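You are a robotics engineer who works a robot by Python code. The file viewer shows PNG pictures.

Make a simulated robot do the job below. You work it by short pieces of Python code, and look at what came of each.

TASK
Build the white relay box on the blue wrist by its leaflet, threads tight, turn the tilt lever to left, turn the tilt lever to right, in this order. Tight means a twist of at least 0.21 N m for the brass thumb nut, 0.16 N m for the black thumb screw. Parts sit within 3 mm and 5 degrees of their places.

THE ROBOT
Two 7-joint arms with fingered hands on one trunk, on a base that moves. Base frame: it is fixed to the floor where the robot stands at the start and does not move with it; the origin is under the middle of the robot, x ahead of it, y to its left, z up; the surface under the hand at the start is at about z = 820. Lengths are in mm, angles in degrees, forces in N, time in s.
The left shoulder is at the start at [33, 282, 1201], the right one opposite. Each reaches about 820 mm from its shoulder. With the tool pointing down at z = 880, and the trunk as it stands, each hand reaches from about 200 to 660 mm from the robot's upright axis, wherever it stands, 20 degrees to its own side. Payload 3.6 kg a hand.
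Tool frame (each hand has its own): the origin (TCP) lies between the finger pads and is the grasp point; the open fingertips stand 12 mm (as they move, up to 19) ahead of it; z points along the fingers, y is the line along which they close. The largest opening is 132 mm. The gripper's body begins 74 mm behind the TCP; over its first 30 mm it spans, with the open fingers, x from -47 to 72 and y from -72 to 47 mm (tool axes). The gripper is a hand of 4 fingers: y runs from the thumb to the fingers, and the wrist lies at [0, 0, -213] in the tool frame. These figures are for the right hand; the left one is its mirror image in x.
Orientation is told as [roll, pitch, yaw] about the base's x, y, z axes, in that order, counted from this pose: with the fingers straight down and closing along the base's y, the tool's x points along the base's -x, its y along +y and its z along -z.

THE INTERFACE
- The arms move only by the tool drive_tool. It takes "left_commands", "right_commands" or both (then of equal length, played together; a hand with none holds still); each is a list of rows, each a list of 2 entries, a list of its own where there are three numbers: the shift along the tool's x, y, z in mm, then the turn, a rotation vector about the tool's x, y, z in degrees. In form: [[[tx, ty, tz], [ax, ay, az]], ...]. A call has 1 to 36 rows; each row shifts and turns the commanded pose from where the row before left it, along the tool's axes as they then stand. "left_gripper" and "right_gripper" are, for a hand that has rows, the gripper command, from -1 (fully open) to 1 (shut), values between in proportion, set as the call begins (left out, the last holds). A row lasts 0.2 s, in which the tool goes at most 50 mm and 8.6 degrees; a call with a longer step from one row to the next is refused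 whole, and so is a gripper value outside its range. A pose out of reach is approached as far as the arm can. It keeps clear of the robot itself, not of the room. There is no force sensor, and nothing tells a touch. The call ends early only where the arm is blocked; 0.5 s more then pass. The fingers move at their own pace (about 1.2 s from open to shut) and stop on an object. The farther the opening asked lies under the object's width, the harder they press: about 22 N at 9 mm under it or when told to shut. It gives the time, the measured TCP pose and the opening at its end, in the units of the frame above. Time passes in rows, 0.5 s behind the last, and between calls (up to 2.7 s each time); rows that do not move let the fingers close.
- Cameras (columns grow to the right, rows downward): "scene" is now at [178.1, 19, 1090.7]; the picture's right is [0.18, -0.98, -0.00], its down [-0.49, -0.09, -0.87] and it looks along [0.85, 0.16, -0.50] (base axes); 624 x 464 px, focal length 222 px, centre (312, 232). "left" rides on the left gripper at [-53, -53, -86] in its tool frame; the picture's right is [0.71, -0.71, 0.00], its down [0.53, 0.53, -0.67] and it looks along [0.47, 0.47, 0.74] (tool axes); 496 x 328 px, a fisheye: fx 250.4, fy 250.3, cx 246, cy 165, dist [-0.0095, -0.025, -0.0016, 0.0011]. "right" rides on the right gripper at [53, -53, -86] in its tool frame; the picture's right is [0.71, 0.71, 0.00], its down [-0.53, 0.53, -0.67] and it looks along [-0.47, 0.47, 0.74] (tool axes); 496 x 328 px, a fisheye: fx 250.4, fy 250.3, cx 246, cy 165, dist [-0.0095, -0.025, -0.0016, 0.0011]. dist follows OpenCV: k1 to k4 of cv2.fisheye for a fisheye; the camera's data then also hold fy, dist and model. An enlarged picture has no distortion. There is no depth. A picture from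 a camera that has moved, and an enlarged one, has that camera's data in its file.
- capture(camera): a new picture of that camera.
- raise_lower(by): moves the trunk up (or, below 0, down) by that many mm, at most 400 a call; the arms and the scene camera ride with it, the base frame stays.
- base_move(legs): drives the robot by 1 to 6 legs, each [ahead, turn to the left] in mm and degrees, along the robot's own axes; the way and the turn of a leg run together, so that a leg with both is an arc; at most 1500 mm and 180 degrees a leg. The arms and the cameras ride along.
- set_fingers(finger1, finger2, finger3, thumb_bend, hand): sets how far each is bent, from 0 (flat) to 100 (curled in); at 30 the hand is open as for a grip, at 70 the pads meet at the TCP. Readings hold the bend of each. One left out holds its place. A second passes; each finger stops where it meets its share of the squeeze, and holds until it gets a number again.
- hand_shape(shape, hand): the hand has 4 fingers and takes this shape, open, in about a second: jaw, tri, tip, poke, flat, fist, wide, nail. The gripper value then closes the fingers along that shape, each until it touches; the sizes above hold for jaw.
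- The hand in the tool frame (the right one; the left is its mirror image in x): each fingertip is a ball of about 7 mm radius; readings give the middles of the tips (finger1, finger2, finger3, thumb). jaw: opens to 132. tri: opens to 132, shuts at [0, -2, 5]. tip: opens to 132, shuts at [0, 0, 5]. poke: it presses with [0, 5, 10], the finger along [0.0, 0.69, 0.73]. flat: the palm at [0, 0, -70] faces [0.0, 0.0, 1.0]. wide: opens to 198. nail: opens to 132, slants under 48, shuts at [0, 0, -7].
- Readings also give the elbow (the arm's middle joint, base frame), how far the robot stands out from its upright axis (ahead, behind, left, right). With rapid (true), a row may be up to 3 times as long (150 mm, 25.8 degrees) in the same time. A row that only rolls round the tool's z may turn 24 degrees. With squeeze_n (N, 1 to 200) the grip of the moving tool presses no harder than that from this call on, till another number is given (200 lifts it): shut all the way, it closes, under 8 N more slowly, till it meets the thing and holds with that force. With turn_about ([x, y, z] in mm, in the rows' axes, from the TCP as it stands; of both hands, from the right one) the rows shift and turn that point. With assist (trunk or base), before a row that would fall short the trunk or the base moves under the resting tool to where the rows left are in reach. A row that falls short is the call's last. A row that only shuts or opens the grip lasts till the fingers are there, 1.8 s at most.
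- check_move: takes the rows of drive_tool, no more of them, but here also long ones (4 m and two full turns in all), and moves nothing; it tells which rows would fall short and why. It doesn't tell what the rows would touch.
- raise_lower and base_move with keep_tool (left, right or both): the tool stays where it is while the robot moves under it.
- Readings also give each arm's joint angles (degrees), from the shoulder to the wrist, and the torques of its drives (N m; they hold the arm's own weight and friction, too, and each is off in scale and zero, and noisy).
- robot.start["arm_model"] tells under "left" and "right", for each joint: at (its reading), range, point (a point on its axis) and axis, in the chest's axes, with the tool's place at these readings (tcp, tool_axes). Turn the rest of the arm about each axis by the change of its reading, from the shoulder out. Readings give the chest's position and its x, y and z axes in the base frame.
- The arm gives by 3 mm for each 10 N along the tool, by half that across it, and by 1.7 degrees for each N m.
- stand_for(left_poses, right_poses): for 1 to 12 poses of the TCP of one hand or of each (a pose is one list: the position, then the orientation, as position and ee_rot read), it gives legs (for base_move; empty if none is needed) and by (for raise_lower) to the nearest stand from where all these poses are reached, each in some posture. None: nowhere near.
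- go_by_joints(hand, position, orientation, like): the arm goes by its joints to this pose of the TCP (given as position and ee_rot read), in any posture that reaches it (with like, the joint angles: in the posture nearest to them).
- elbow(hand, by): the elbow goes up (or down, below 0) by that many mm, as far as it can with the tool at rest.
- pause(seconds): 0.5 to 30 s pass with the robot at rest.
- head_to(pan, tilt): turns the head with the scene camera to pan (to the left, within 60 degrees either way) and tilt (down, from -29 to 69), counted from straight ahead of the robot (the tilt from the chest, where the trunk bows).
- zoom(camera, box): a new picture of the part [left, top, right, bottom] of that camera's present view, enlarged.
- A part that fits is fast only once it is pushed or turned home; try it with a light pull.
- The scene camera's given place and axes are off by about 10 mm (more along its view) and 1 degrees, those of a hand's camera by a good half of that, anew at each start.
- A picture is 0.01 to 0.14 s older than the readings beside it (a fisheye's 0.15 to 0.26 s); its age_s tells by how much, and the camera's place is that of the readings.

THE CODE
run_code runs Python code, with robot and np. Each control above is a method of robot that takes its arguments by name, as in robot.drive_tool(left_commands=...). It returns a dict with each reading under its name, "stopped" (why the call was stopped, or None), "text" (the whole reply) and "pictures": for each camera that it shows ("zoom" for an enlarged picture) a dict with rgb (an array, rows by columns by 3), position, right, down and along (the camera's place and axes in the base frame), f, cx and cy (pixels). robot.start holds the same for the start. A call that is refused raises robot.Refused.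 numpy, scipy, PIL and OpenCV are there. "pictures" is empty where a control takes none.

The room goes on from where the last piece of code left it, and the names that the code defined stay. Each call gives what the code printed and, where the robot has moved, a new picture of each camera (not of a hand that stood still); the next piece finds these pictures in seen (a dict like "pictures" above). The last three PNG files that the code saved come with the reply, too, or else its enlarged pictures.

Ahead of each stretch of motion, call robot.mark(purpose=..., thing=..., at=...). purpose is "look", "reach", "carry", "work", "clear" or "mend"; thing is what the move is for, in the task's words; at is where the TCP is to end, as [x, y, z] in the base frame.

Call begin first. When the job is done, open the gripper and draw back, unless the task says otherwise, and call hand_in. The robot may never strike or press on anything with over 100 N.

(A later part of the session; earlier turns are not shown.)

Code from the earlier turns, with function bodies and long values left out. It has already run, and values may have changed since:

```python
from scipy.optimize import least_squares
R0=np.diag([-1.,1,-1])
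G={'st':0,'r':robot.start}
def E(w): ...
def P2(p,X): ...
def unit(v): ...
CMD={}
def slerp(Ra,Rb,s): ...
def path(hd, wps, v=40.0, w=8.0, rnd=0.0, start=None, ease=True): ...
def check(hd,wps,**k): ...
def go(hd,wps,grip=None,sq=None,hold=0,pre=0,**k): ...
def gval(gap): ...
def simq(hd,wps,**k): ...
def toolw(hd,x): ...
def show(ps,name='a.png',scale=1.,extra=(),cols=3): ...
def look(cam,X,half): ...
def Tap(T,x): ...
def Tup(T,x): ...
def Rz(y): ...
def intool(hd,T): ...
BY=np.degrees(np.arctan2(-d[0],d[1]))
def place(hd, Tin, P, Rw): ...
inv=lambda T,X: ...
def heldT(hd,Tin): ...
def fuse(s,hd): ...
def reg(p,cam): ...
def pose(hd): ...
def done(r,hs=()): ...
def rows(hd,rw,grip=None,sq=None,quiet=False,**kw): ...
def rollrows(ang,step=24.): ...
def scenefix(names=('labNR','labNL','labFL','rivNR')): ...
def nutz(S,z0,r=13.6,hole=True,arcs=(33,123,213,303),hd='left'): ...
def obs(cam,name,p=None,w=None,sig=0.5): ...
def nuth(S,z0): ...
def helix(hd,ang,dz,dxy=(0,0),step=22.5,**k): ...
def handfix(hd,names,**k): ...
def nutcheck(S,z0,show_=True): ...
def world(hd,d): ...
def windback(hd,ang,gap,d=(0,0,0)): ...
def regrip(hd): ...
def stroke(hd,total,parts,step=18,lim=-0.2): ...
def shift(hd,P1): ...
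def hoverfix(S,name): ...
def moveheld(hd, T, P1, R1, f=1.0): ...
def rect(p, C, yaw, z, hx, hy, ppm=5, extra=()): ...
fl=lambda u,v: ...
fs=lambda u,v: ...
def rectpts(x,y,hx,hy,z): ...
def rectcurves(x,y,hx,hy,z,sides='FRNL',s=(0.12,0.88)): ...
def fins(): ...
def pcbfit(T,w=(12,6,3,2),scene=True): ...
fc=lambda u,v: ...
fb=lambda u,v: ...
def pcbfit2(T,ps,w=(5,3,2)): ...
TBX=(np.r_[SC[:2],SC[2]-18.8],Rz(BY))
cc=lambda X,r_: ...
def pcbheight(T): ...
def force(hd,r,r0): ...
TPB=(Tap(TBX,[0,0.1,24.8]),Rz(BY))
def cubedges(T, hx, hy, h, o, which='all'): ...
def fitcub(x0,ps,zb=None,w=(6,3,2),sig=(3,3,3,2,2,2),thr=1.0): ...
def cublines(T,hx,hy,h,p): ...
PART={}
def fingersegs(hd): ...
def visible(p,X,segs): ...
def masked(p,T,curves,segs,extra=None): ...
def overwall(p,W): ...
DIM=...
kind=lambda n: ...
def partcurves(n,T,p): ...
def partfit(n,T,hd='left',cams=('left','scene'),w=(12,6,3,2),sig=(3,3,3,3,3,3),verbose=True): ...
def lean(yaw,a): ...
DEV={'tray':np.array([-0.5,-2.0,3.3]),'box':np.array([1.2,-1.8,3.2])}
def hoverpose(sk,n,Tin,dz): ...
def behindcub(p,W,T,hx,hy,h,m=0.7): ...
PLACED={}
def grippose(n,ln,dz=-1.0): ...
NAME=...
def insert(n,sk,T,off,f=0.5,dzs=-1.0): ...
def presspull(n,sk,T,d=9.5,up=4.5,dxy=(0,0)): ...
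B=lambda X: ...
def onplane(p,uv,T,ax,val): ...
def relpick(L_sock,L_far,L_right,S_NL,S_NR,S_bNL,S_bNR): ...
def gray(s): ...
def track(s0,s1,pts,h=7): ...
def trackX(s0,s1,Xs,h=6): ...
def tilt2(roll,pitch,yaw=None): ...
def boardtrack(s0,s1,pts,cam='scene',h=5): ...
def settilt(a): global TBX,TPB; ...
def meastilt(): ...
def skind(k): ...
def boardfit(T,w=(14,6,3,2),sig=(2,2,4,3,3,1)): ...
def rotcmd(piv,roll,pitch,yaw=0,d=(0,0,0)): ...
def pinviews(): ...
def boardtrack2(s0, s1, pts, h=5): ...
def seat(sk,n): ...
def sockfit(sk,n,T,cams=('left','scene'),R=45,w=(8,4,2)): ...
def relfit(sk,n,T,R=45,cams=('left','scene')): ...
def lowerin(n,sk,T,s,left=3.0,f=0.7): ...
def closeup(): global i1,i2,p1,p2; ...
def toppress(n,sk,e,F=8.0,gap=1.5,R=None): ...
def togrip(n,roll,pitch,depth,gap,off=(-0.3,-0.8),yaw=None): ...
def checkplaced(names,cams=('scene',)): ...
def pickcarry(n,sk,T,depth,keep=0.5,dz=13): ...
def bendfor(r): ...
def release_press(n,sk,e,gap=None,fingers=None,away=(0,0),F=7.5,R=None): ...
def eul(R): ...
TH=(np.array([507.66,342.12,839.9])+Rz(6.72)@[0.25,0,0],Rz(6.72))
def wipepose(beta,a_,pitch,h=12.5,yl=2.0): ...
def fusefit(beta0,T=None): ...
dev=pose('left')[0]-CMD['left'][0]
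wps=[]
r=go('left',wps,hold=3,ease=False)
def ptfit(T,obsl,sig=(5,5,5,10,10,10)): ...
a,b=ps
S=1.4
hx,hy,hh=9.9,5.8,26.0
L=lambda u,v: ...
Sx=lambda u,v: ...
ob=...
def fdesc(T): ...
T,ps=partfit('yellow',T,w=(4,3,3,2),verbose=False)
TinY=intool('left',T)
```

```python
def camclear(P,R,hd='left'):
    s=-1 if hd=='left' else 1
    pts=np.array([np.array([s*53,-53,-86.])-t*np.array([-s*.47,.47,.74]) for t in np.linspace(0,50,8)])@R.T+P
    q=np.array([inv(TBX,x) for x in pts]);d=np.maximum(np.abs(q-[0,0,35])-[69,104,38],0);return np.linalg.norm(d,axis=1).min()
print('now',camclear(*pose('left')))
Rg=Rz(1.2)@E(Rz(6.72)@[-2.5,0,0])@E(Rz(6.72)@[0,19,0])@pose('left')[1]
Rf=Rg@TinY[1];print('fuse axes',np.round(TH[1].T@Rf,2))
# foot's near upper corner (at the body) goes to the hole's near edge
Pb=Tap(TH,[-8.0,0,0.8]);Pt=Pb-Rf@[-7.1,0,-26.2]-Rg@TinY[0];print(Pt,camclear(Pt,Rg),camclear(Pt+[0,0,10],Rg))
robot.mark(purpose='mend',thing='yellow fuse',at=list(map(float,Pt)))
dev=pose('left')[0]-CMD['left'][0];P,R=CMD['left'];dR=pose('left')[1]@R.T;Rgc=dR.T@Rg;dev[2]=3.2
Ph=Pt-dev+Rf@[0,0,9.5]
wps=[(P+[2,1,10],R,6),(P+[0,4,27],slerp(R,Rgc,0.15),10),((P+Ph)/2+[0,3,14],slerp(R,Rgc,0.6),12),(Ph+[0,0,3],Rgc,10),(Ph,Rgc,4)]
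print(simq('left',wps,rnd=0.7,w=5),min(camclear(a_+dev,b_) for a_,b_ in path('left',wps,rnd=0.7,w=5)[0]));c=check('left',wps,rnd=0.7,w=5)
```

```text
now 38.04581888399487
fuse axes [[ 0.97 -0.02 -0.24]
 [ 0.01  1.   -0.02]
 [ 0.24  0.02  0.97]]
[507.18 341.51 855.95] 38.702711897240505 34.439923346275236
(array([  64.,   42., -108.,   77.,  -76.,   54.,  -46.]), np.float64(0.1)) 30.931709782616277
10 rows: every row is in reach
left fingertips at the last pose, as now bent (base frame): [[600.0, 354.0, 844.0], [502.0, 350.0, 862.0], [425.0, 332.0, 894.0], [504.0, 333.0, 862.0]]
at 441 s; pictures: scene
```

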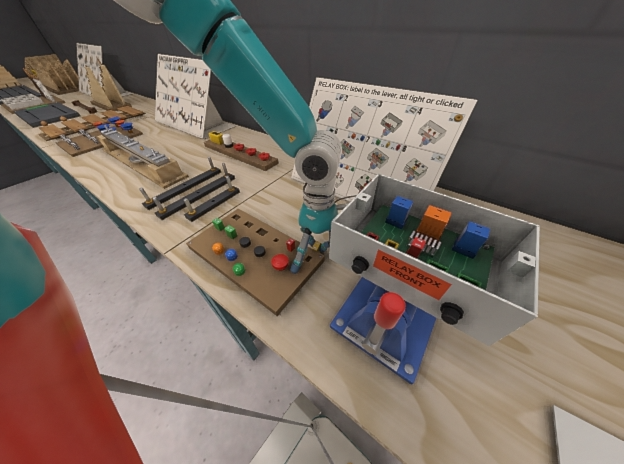

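```python
r=go('left',wps,rnd=0.7,w=5,hold=3);G['r0']=r;print(r['left_fingertips'])
T,ps=partfit('yellow',heldT('left',TinY),w=(6,4,3,2));fdesc(T)
hole=[Tap(TH,[x,y,0]) for x,y in [(-8.35,-5.3),(8.35,-5.3),(8.35,5.3),(-8.35,5.3),(-8.35,-5.3)]]
foot=[Tap(T,[x,y,-33.2]) for x,y in [(-7.1,-4.1),(7.1,-4.1),(7.1,4.1),(-7.1,4.1),(-7.1,-4.1)]]
print([inv(TH,x).round(1) for x in foot])
ps=[look(c,Tap(T,[0,0,-24]),27) for c in ('left','scene')]
show(ps,'a.png',scale=1.5,extra=[np.array(hole),np.array(foot)])
```

```text
st 235 t 443.3 left [504.6 341.6 865.5] [-2.5 19.   7.2] gap 89.2 | dev [-1.1 -2.2  3.5] [0.1 0.  0.5] q7 -43.9 tq [11.4, 6.89, 3.06, 0.31, -0.04, 0.07, 0.12]
[[-102.8, -0.9, -15.4], [-0.3, 9.1, 3.5], [87.3, 0.4, -2.0], [-0.1, -8.6, 3.1]]
yellow pose [497.62 340.5  877.09   0.66 -15.92   8.83] in tool [ 10.46  -0.59  -8.67  -3.07 -34.96  -0.19]
beta 74.1 y axis [-0.04  1.    0.01] pinch in fuse [  1.3  -0.3 -16.4] head [-10.4  -0.4  37.2] foot [-1.3  0.3  5.3]
[array([-8. , -4.1,  3.3]), array([ 5.7, -3.6,  7.2]), array([5.3, 4.6, 7.3]), array([-8.3,  4.1,  3.4]), array([-8. , -4.1,  3.3])]
at 443 s; pictures: scene, left, a.png
```

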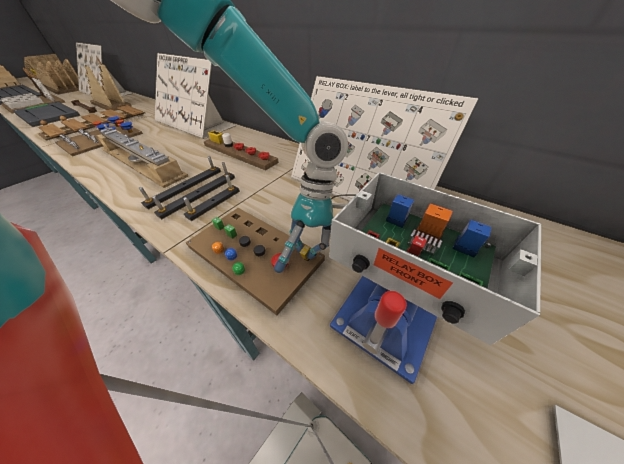

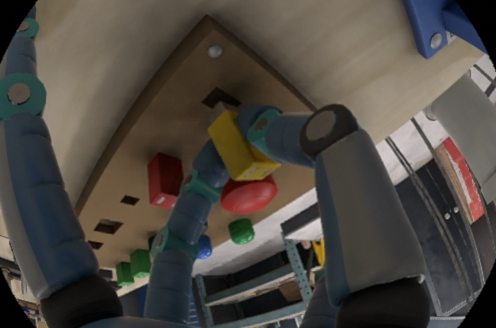

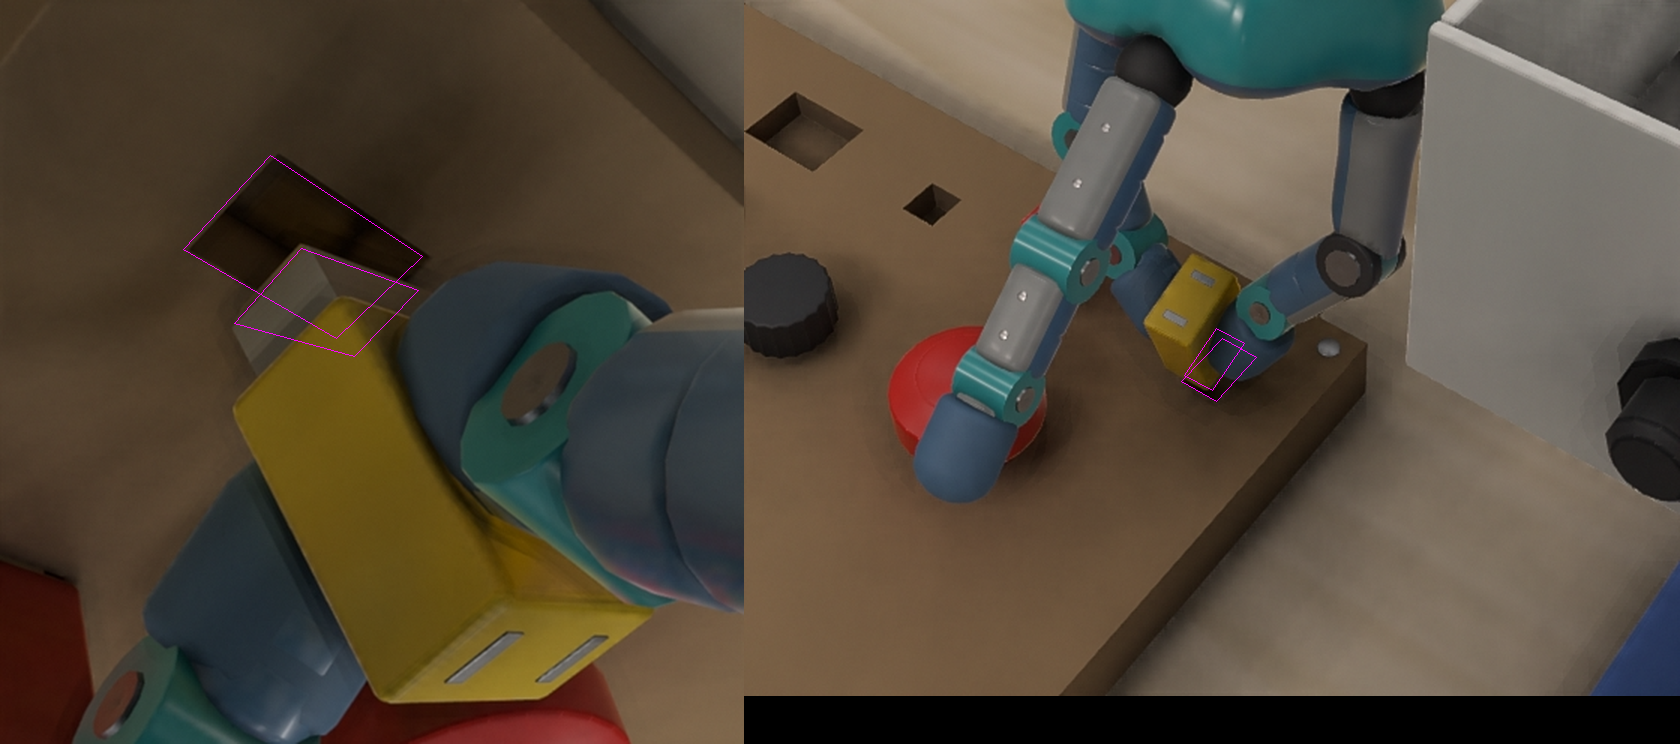

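```python
P,R=CMD['left'];TinY=intool('left',T);ax=-T[1][:,2]
r=go('left',[(P+ax*9.6+TH[1]@[-0.2,-0.3,0],R,3)],hold=3);print(force('left',r,G['r0']),r['left_fingertips'])
T,ps=partfit('yellow',heldT('left',TinY),w=(6,4,3,2));fdesc(T)
foot=[Tap(T,[x,y,-33.2]) for x,y in [(-7.1,-4.1),(7.1,-4.1),(7.1,4.1),(-7.1,4.1),(-7.1,-4.1)]]
print([inv(TH,x).round(1) for x in foot],'P',inv(TH,Tap(T,[-10.1,0,-26.2])))
ps=[look(c,Tap(T,[0,0,-24]),27) for c in ('left','scene')]
show(ps,'a.png',scale=1.5)
```

```text
st 236 t 445.0 left [506.8 342.1 856.2] [-2.5 19.   7.2] gap 89.2 | dev [-1.4 -1.8  3.4] [0.1 0.  0.5] q7 -45.0 tq [11.37, 6.72, 2.96, 0.38, -0.05, 0.08, 0.11]
[-0.1 -0.1 -0.2] [[-102.8, -0.9, -15.4], [-0.3, 9.1, 3.5], [87.3, 0.4, -2.0], [-0.1, -8.6, 3.1]]
yellow pose [499.86 341.02 867.83   0.92 -15.85   8.28] in tool [ 10.39  -0.61  -8.73  -3.5  -34.86   0.42]
beta 74.2 y axis [-0.03  1.    0.02] pinch in fuse [  1.2  -0.3 -16.4] head [-8.1 -0.2 27.9] foot [ 0.9  0.6 -4. ]
[array([-5.8, -3.7, -6. ]), array([ 7.9, -3.3, -2.1]), array([ 7.6,  4.9, -2. ]), array([-6. ,  4.5, -5.9]), array([-5.8, -3.7, -6. ])] P [-10.69   0.17  -0.03]
at 445 s; pictures: scene, left, a.png
```

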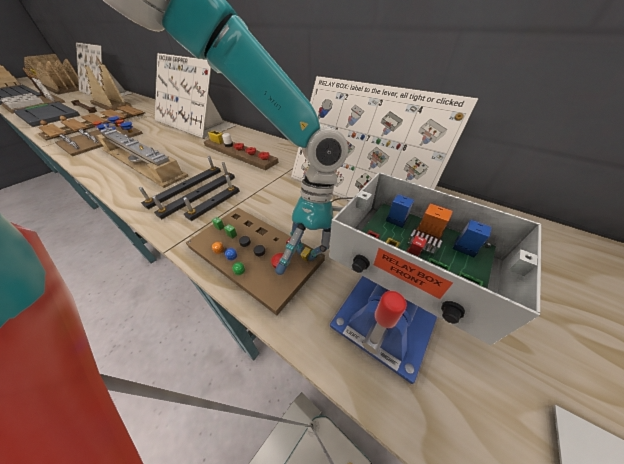

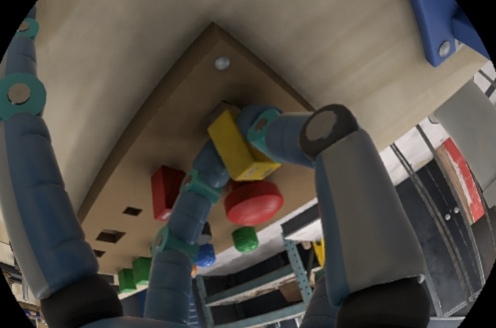

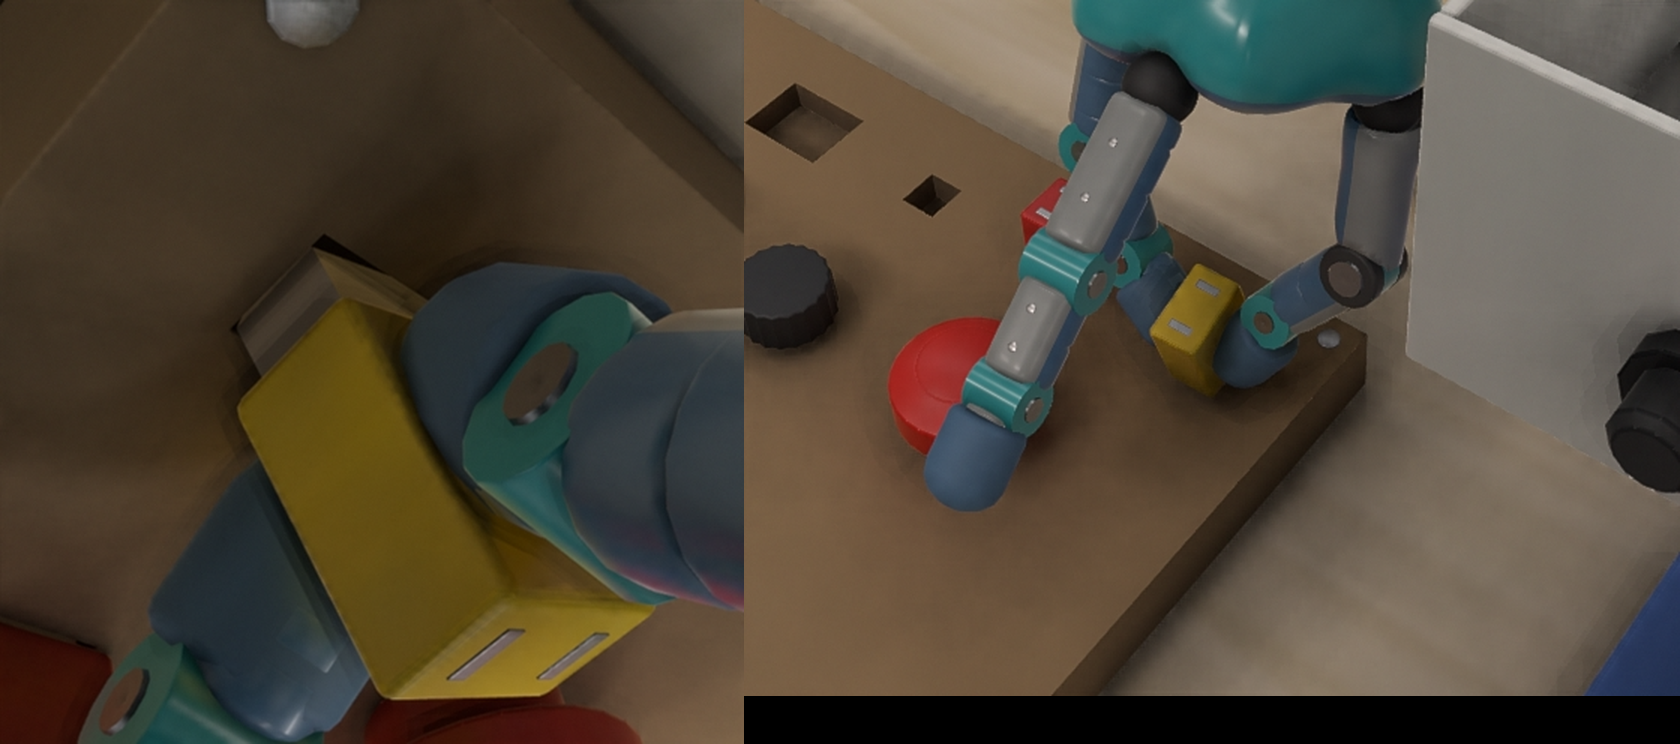

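```python
def tiltq(pitch,roll=0,yaw0=None): return Rz(BY-0.5 if yaw0 is None else yaw0)@E([roll,0,0])@E([0,pitch,0])@Rz(90)@R0
n='yellow';sk='yellow'
Rg=tiltq(8);top=np.array(PART[n][:3]);Pg=top-[0,0,6]-Rg@[0,0,5.]
robot.mark(purpose='mend',thing='yellow fuse',at=list(map(float,Pg)))
P,R=CMD['left'];dev=pose('left')[0]-P
wps=[(P+[3,0,14],R,8),(P+[3,1,28],slerp(R,Rg,0.12),12),(Pg-dev+[0,0,24],slerp(R,Rg,0.6)),(Pg-dev+[0,0,15],Rg)]
print(simq('left',wps,rnd=0.7),min(camclear(a_+dev,b_) for a_,b_ in path('left',wps,rnd=0.7)[0]))
r=go('left',wps,grip=gval(32),sq=200,pre=3,rnd=0.7,hold=3);print(r['left_fingertips'],r['left_shape'])
T,ps=partfit(n,(top,Rz(6.72)),w=(16,8,4,2))
show(ps,'a.png',scale=1.4)
```

```text
(array([  74.,   44., -120.,   91.,  -89.,   41.,   64.]), np.float64(0.1)) 33.91477812311862
st 237 t 450.2 left [508.  341.1 881.1] [ 8.   0.  96.5] gap 33.6 | dev [-1.8 -2.9  4.4] [-0.  -0.   0.2] q7 65.4 tq [10.76, 5.97, 2.9, 0.09, -0.12, 0.03, 0.08]
[[-95.4, 1.0, -7.9], [-0.9, 23.2, 4.2], [96.0, -0.2, -10.1], [0.1, -22.6, 5.1]] tip
yellow pose [507.63 341.49 867.22   0.25   0.53   8.87] in tool [-0.41 -1.64 13.81  0.04 -7.46 87.59]
at 450 s; pictures: scene, left, a.png
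```

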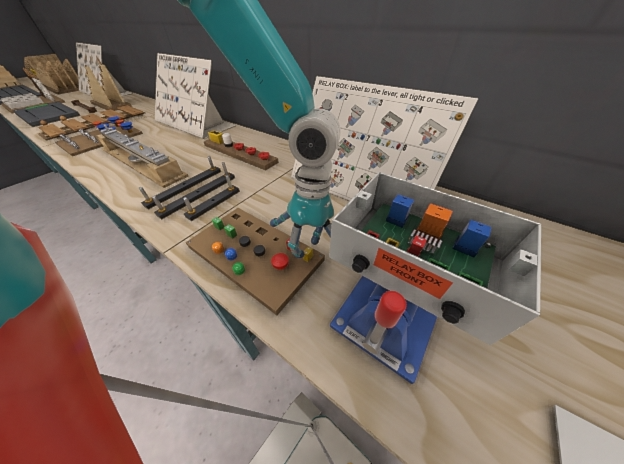

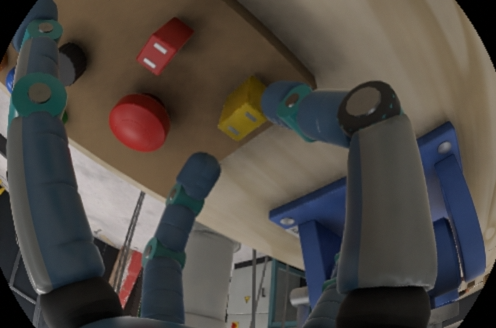

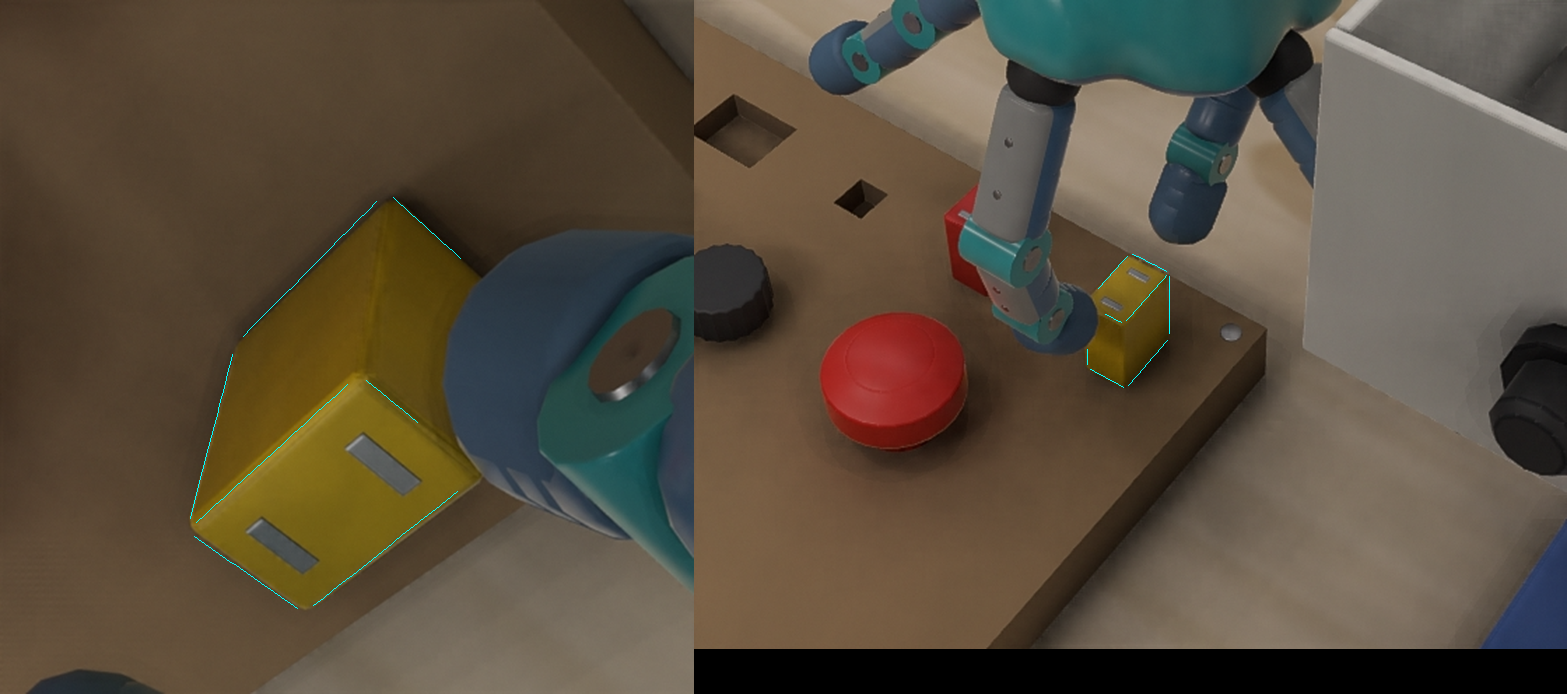

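```python
def pinchit(n,T,depth=6.,pitch=8,dzfix=None):
    P,R=CMD['left'];Pn,Rn=pose('left');yw=np.degrees(np.arctan2(T[1][1,0],T[1][0,0]))
    top=T[0].copy();top[2]=PART[n][2]+0.4
    Rg=tiltq(pitch,0,yw);Pg=top-[0,0,depth]-Rg@[0,0.2,5.];dev=Pn-P;dev[2]-=0.5
    r=go('left',[(Pg-dev,R@Rn.T@Rg,6)],hold=1);e=toolw('left',[0,0.2,5.])-(top-[0,0,depth]);print('miss',e)
    if abs(e[1])>2 or abs(e[0])>3.5 or abs(e[2])>1.8:
        P,R=CMD['left'];r=go('left',[(P-e,R,3)],hold=1);print('miss',toolw('left',[0,0.2,5.])-(top-[0,0,depth]))
    r=go('left',[],grip=1,hold=3);print(r['left_fingertips'],r['left_finger_gap'])
    T,ps=partfit(n,T,w=(16,8,4,2));print('tips in part',[inv(T,toolw('left',r['left_fingertips'][i])).round(1) for i in (1,3)]);return T,ps
T,ps=pinchit(n,T)
show(ps,'a.png',scale=1.4)
```

```text
st 238 t 451.3 left [509.4 342.6 864.9] [ 8.3 -0.1 98.8] gap 33.6 | dev [-0.8 -1.9  3.4] [-0.   0.3  0.1] q7 65.6 tq [10.85, 5.77, 2.97, -0.23, -0.14, 0.04, 0.11]
miss [ 0.88  1.02 -0.59]
st 239 t 453.2 left [509.7 342.9 865.1] [ 8.2 -0.1 98.8] gap 20.1 | dev [-0.5 -1.6  3.5] [0.  0.2 0.1] q7 65.6 tq [10.76, 5.5, 2.83, 0.21, -0.1, 0.1, 0.15]
[[-84.9, -0.2, -0.1], [0.2, 14.5, 3.9], [84.1, -0.2, 0.3], [0.2, -13.0, 3.8]] 20.1
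yellow pose [509.6  342.48 868.    -0.43   4.58   7.98] in tool [ 0.42  0.61 -2.86  0.4  -3.63 90.79]
tips in part [array([-14.3,   0.1,  -5.9]), array([13.2,  0.5, -7.5])]
at 453 s; pictures: scene, left, a.png
```

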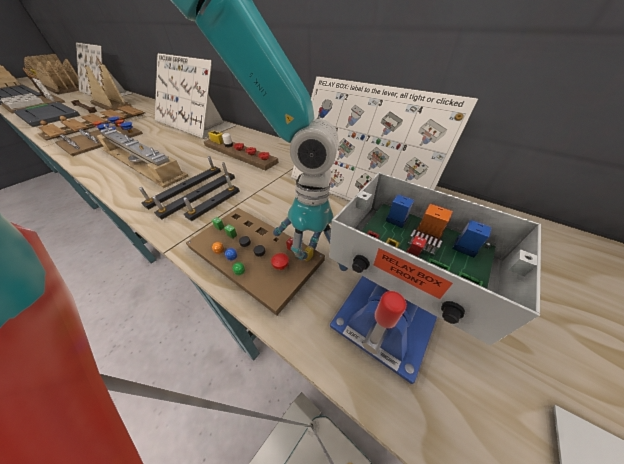

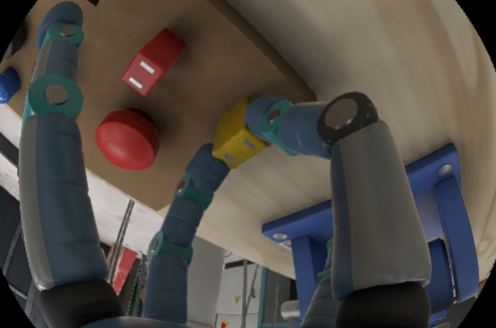

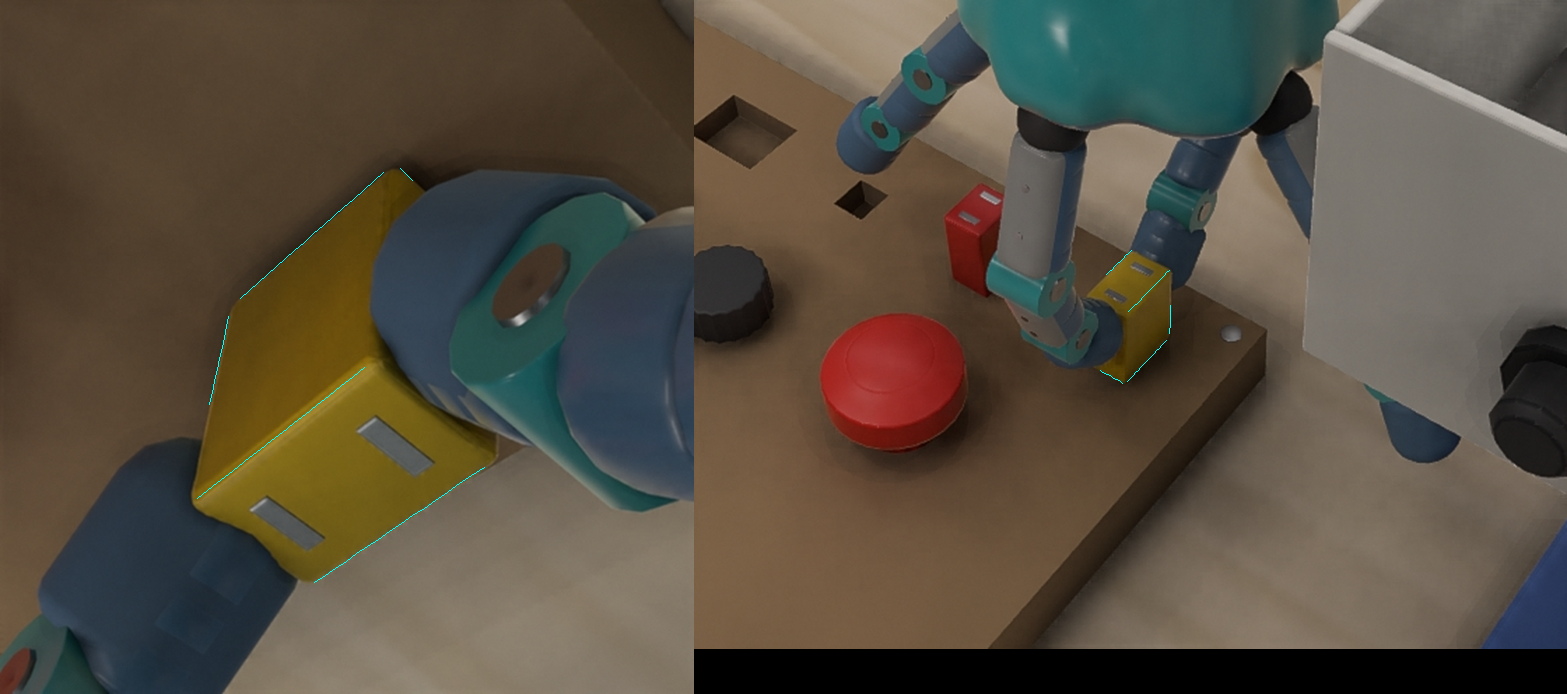

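```python
def carryq(n,sk,T,dz=12,ex=1.0):
    Tin=intool('left',T);robot.mark(purpose='mend' if n=='yellow' else 'carry',thing=NAME[kind(n)],at=list(map(float,seat(sk,n))))
    Ph,Rh=place('left',Tin,seat(sk,n)+[0,0,dz],TPB[1]@E([0,ex*0,0]));Ph=Ph-DEV['box'];Rh=Rz(-0.3)@Rh;P,R=CMD['left']
    y1=max(P[1]+3,386)
    wps=[(P+[0,0,13],R,8),([P[0],min(y1,P[1]+22),P[2]+38],R,20),([P[0],y1,P[2]+75],R),([(P[0]+Ph[0])/2,388,1050],Rh),([Ph[0],340,1090],Rh),([Ph[0],Ph[1]+10,1090],Rh),(Ph,Rh,20)]
    print(simq('left',wps,rnd=0.8))
    r=go('left',wps,rnd=0.8,hold=3);G['r0']=r;print(r['left_fingertips'])
    T,ps=partfit(n,heldT('left',Tin));return T,ps,Tin
T,ps,Tin0=carryq(n,sk,T)
s,pv=relfit(sk,n,T)
show(pv,'a.png',scale=1.2,cols=2)
```

```text
(array([  98.,   34., -113.,  107.,  -84.,   52.,   90.]), np.float64(0.1))
st 240 t 457.6 left [ 509.1  184.8 1034.8] [ 3.8 -0.9 97.6] gap 17.7 | dev [-0.8 -1.4  1.2] [-0.1  0.2  0.3] q7 91.1 tq [11.67, 5.15, 3.83, -0.45, -0.15, -0.23, 0.08]
[[-79.1, -0.4, 3.0], [-0.5, 12.5, 3.7], [75.3, 0.8, 4.1], [-0.5, -10.4, 2.0]]
yellow pose [ 508.4   184.5  1037.23    1.61   -3.03    9.42] in tool [ 0.16  0.88 -2.36 -0.58 -6.77 88.11]
left socket shift [-0.65  0.62 -0.  ] foot-socket [1.86 1.46 2.72]
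scene socket shift [-0.02  0.83 -0.01] foot-socket [1.24 1.25 2.73]
left rel [1.87 1.43 2.72] per mm up [0.51 0.41]
scene rel [1.28 0.46 2.73] per mm up [-1.03 -0.15]
foot-socket [1.7  0.88] dz -0.49
at 458 s; pictures: scene, left, a.png
```

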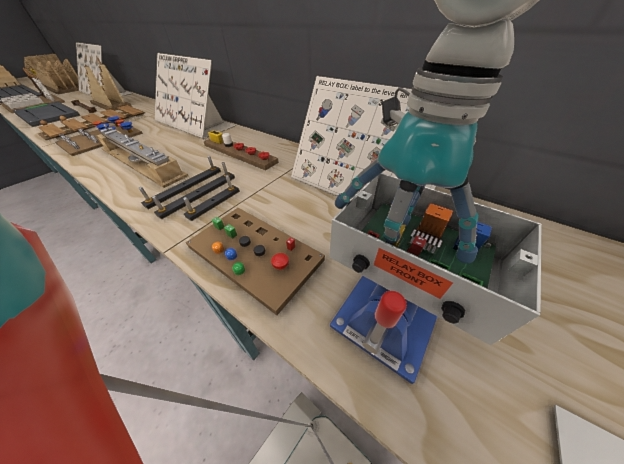

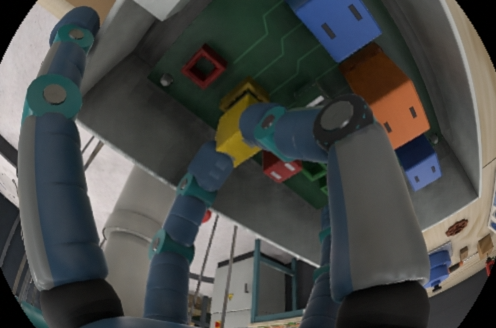

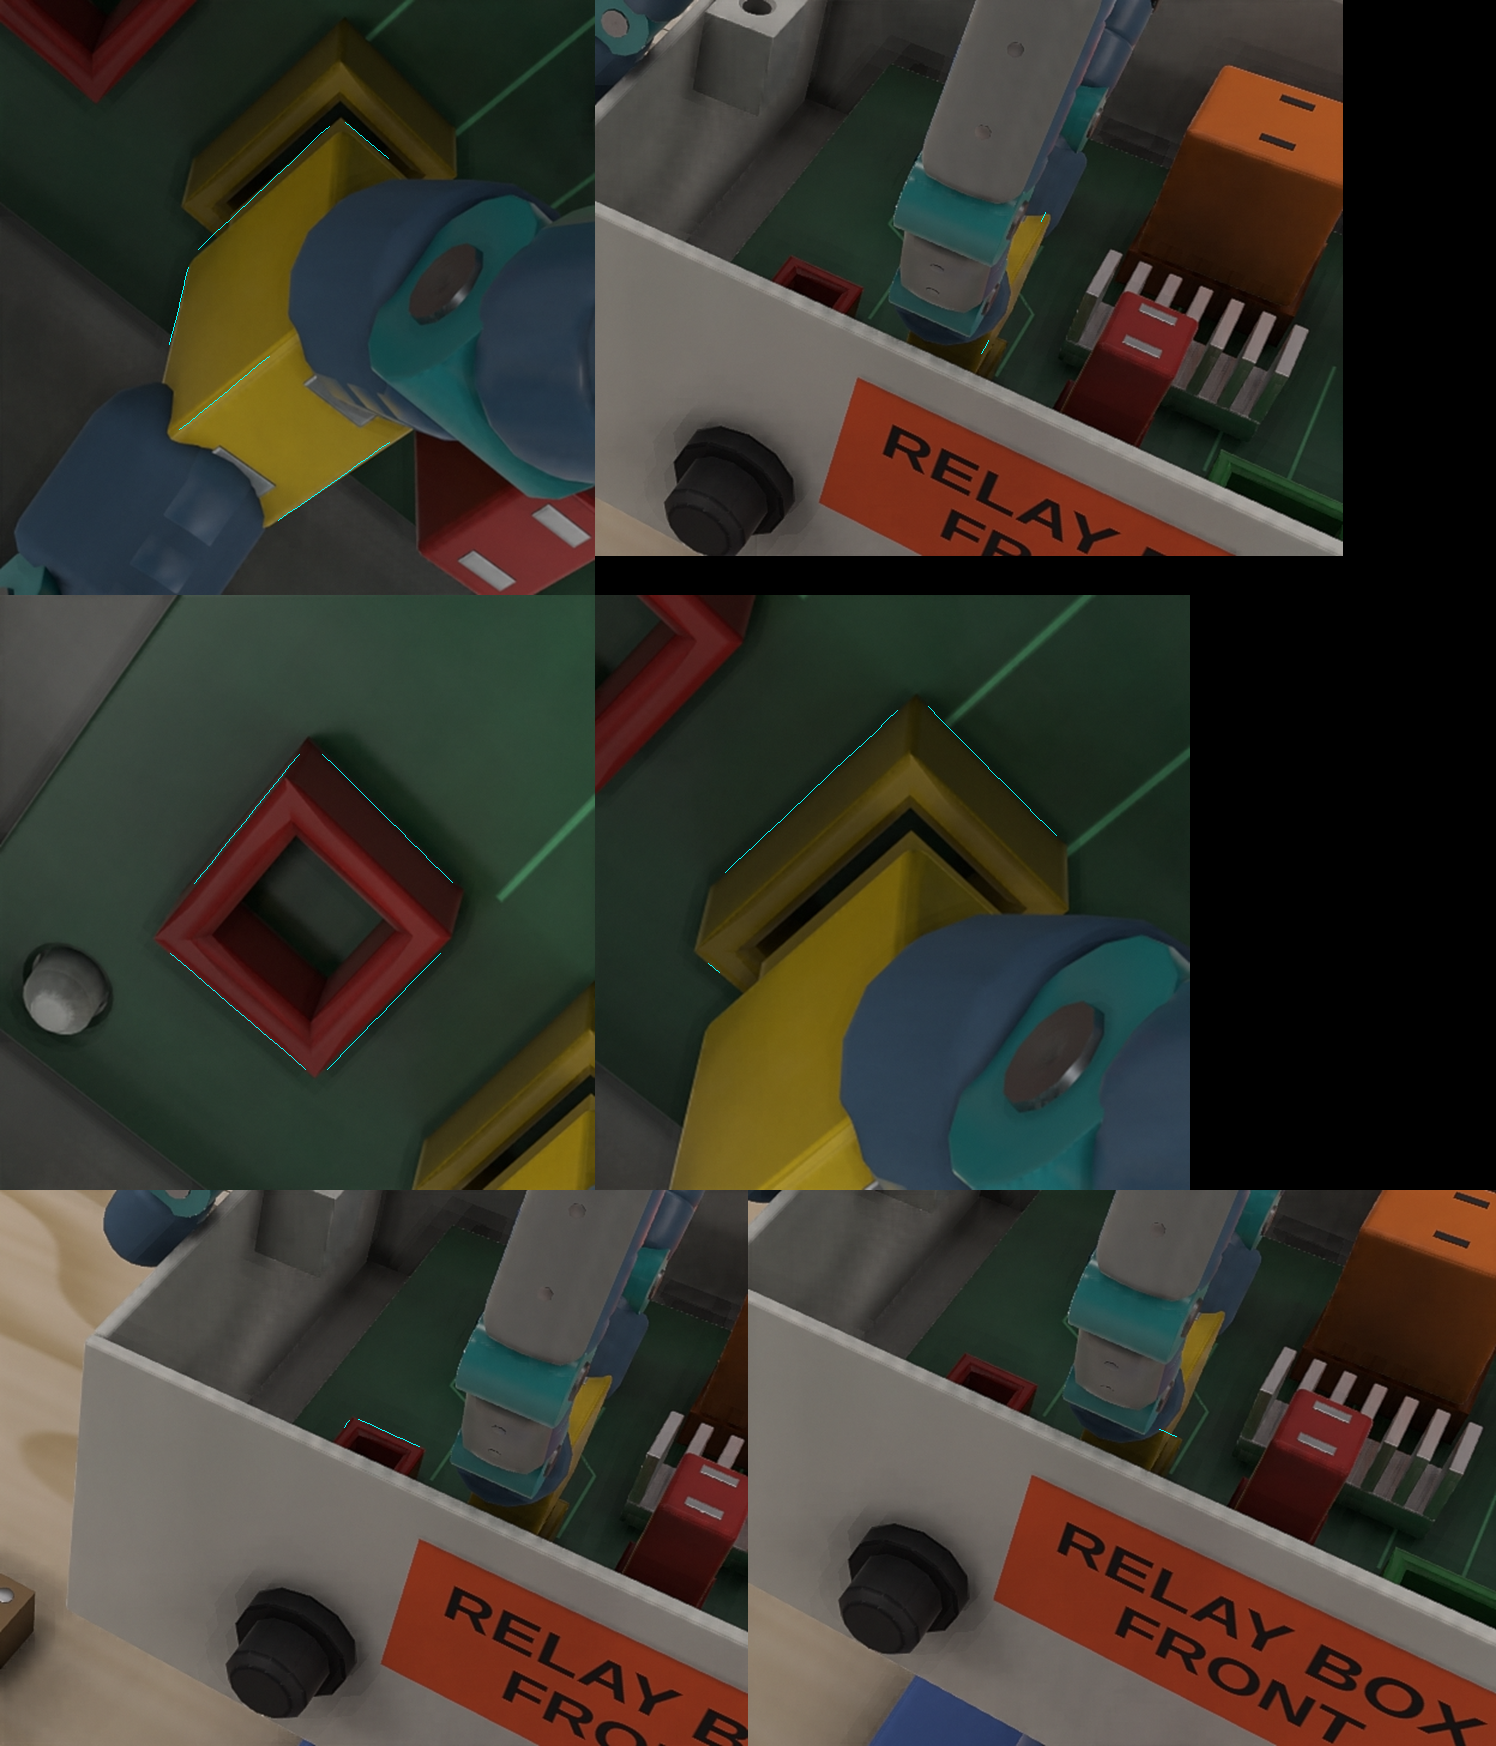

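```python
s=np.array([1.7,1.2,-0.2])
hh=DIM[kind(n)][2];foot=Tap(T,[0,0,-hh-7]);Tin=intool('left',T)
P1,R1=moveheld('left',(foot,T[1]),foot-TPB[1]@[s[0],s[1],0],TPB[1],0.9);h=T[0][2]+s[2]-seat(sk,n)[2];print('height',h,P1-CMD['left'][0])
r=go('left',[(P1+[0,0,-0.3],R1,1.5),(P1+[0,0,-(h-3.5)],R1,2.5)],hold=3);print('F',force('left',r,G['r0']),r['left_fingertips'])
T,ps=partfit(n,heldT('left',Tin),cams=('left',),sig=(1,1,0.5,3,3,3));e=T[0]-seat(sk,n);print('err',e)
s,pv=relfit(sk,n,T,cams=('left',))
a=look('left',Tap(T,[0,0,-26]),18);b=look('scene',Tap(T,[0,0,-10]),25)
show([pv[0],a,b],'a.png',scale=1.1)
```

```text
height 9.480015071230582 [-0.2  -0.64  0.01]
st 241 t 459.5 left [ 511.   182.5 1033.6] [ 6.2  0.  95.2] gap 7.1 | dev [ 1.3 -3.   5.9] [ 0.1 -0.1  0.4] q7 84.6 tq [9.23, 3.27, 2.65, 0.06, -0.19, -0.41, 0.08]
F [-0.8 -1.4 -7.3] [[-80.5, -0.2, 2.5], [-0.5, 4.7, -0.3], [75.3, 0.8, 4.1], [-0.3, 1.5, -2.8]]
yellow pose [ 510.88  181.87 1036.      4.8    -1.51    4.43] in tool [ 0.66  0.44 -2.35 -4.93 -7.68 90.8 ]
err [ 2.05 -1.4   8.45]
left socket shift [ 0.74  0.68 -0.01] foot-socket [1.91 0.21 1.58]
left rel [1.74 0.03 1.57] per mm up [0.57 0.41]
foot-socket [1.74 0.03] dz 0.0
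at 466 s; pictures: scene, left, a.png
```

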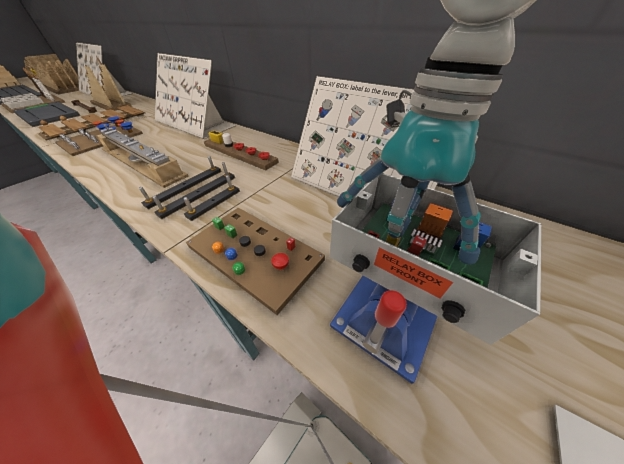

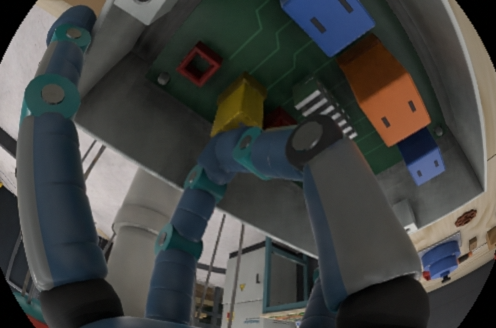

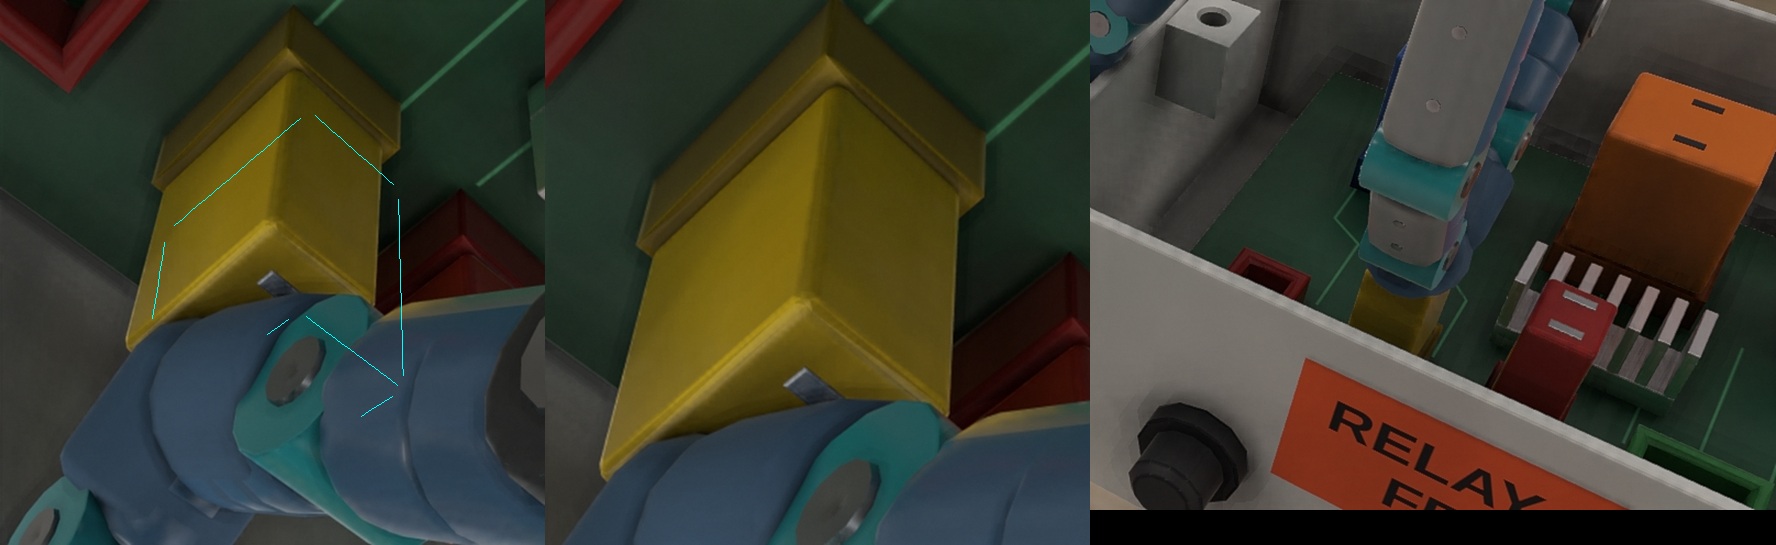

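```python
T,ps=partfit(n,(seat(sk,n),TPB[1]),cams=('left','scene'),w=(14,8,4,2),sig=(2,2,2,2,2,2));print('err',T[0]-seat(sk,n))
s,pv=relfit(sk,n,T,cams=('left',))
a=look('left',Tap(T,[8,4,-26]),9)
im=np.clip(np.asarray(a['rgb']).astype(float)*1.8,0,255);a2=dict(a);a2['rgb']=im
show([ps[0],a2],'a.png',scale=1.6)
```

```text
yellow pose [ 509.23  183.62 1026.57    1.43    0.34    5.6 ] in tool [-1.23  0.91  7.19 -1.43 -5.83 89.62]
err [ 0.39  0.34 -0.98]
left socket shift [ 0.92  0.66 -0.  ] foot-socket [-0.87  0.16 -7.97]
left rel [-0.8   0.2  -7.98] per mm up [0.54 0.37]
foot-socket [-0.8  0.2] dz -0.0
at 473 s; pictures: a.png
```

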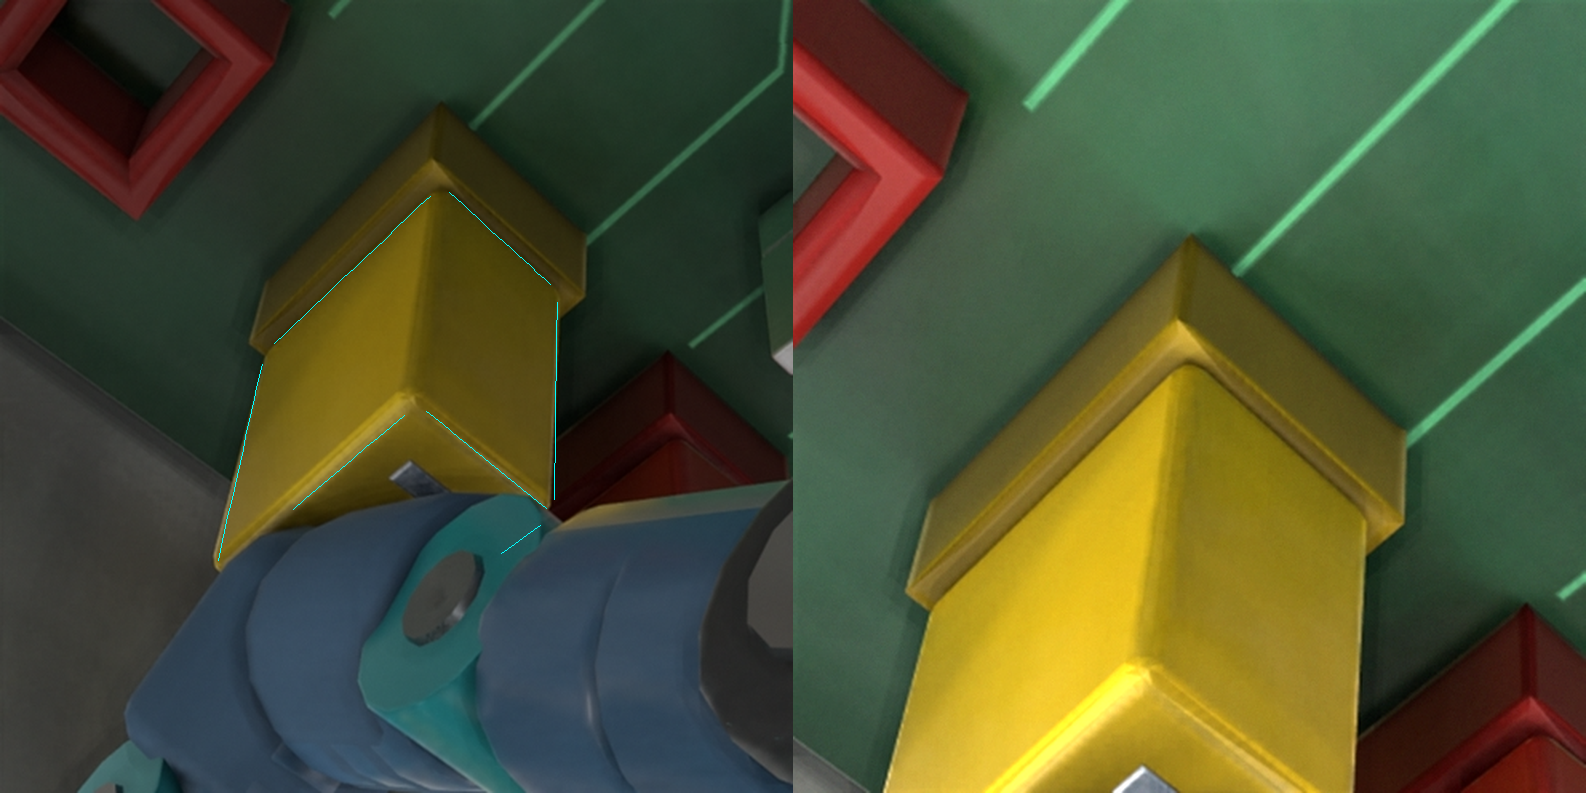

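```python
robot.mark(purpose='work',thing='yellow fuse',at=list(map(float,seat(sk,n)+[0,0,6])))
P,R=CMD['left'];r=go('left',[(P+[0,0,-4],R,2.5)],hold=1);print('F',force('left',r,G['r0']),r['left_fingertips'])
PLACED['yellow']='yellow'
def togripq(n,pitch=6,roll=0,gap=26,hov=15,depth=8.5):
    x=PART[n];top=np.array(x[:3]);Rg=tiltq(pitch,roll,x[3]-0.3);Pg=top-[0,0,depth]-Rg@[0,0,5.]-[-1.2,-2.3,3.2]
    robot.mark(purpose='reach',thing=NAME[kind(n)],at=list(map(float,top-[0,0,depth-5])))
    P,R=CMD['left'];y1=max(388,min(Pg[1],420))
    r=go('left',[(P+[0,0,12],R,7)],ease=False)
    wps=[([P[0],P[1]+2,1062],R,20),([P[0]-3,max(P[1]+40,250),1074],slerp(R,Rg,0.3)),([(P[0]+Pg[0])/2,y1,1062],Rg),(Pg+[0,0,70],Rg),(Pg+[0,0,hov+10],Rg,25),(Pg+[0,0,hov],Rg,12)]
    print(simq('left',wps,rnd=0.8))
    r=go('left',wps,grip=gval(gap),rnd=0.8,hold=3)
    T,ps=partfit(n,(top,Rz(x[3])),w=(16,8,4,2));print(r['left_fingertips']);return T,ps
print(PART)
n='green1';sk='green1'
T,ps=togripq(n)
o=checkplaced(['yellow','red2'])
show(ps+o,'a.png',scale=1.1,cols=2)
```

```text
st 242 t 474.5 left [ 510.4  181.9 1034.6] [ 6.2  0.2 95.2] gap 3.7 | dev [ 0.7 -3.6 10.9] [-0.  -0.1  0.3] q7 84.5 tq [6.69, 2.07, 0.85, -0.12, -0.33, -0.42, 0.05]
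F [ -0.7  -1.6 -15.3] [[-80.5, -0.2, 2.5], [0.3, 4.7, 3.6], [75.3, 0.8, 4.1], [0.7, 2.9, -2.0]]
{'blue2': array([480.51, 581.38, 869.07,   6.21,  10.2 ,  11.68]), 'blue1': array([486.01, 533.8 , 869.05,   6.35,  10.21,  11.66]), 'orange': array([491.47, 485.87, 871.16,   6.57,  11.66,  14.22]), 'red2': array([496.85, 437.83, 865.63,   6.91,   7.6 ,   6.01]), 'red1': array([502.37, 390.04, 865.72,   6.76,   7.61,   5.99]), 'yellow': array([507.66, 342.12, 866.16,   6.72,  10.14,   6.03]), 'green2': array([428.44, 574.63, 866.07,   6.85,   7.22,  10.12]), 'green1': array([433.93, 526.77, 866.2 ,   6.88,   7.12,  10.3 ])}
st 243 t 476.2 left [ 509.7  183.7 1040.7] [ 6.3  0.  95.1] gap 0.0 | dev [-0.  -1.9  5. ] [0.1 0.  0.3] q7 84.2 tq [10.0, 4.81, 2.84, 0.17, -0.04, 0.11, 0.06]
(array([  69.,   68., -128.,   96.,  -92.,   30.,   44.]), np.float64(0.1))
st 244 t 480.1 left [433.7 528.2 877.8] [ 6.1 -0.2 97.2] gap 26.6 | dev [-2.  -0.9  3.4] [0.2 0.1 0.6] q7 45.4 tq [8.35, 8.96, 2.25, 0.1, -0.17, 0.08, 0.16]
green1 pose [433.95 526.42 865.67  -0.05   0.22   7.05] in tool [ 1.84 -1.36 12.1   0.25 -5.86 90.12]
[[-97.2, 0.0, -9.9], [-0.3, 19.9, 5.0], [95.4, 0.2, -8.4], [0.3, -19.4, 4.7]]
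yellow [-0.3  0.8 -0.1] [-0.5 -0.1 -0.7]
red2 [ 0.  -0.2  0.7] [ 0.2 -0.6  0.5]
at 480 s; pictures: scene, left, a.png
```

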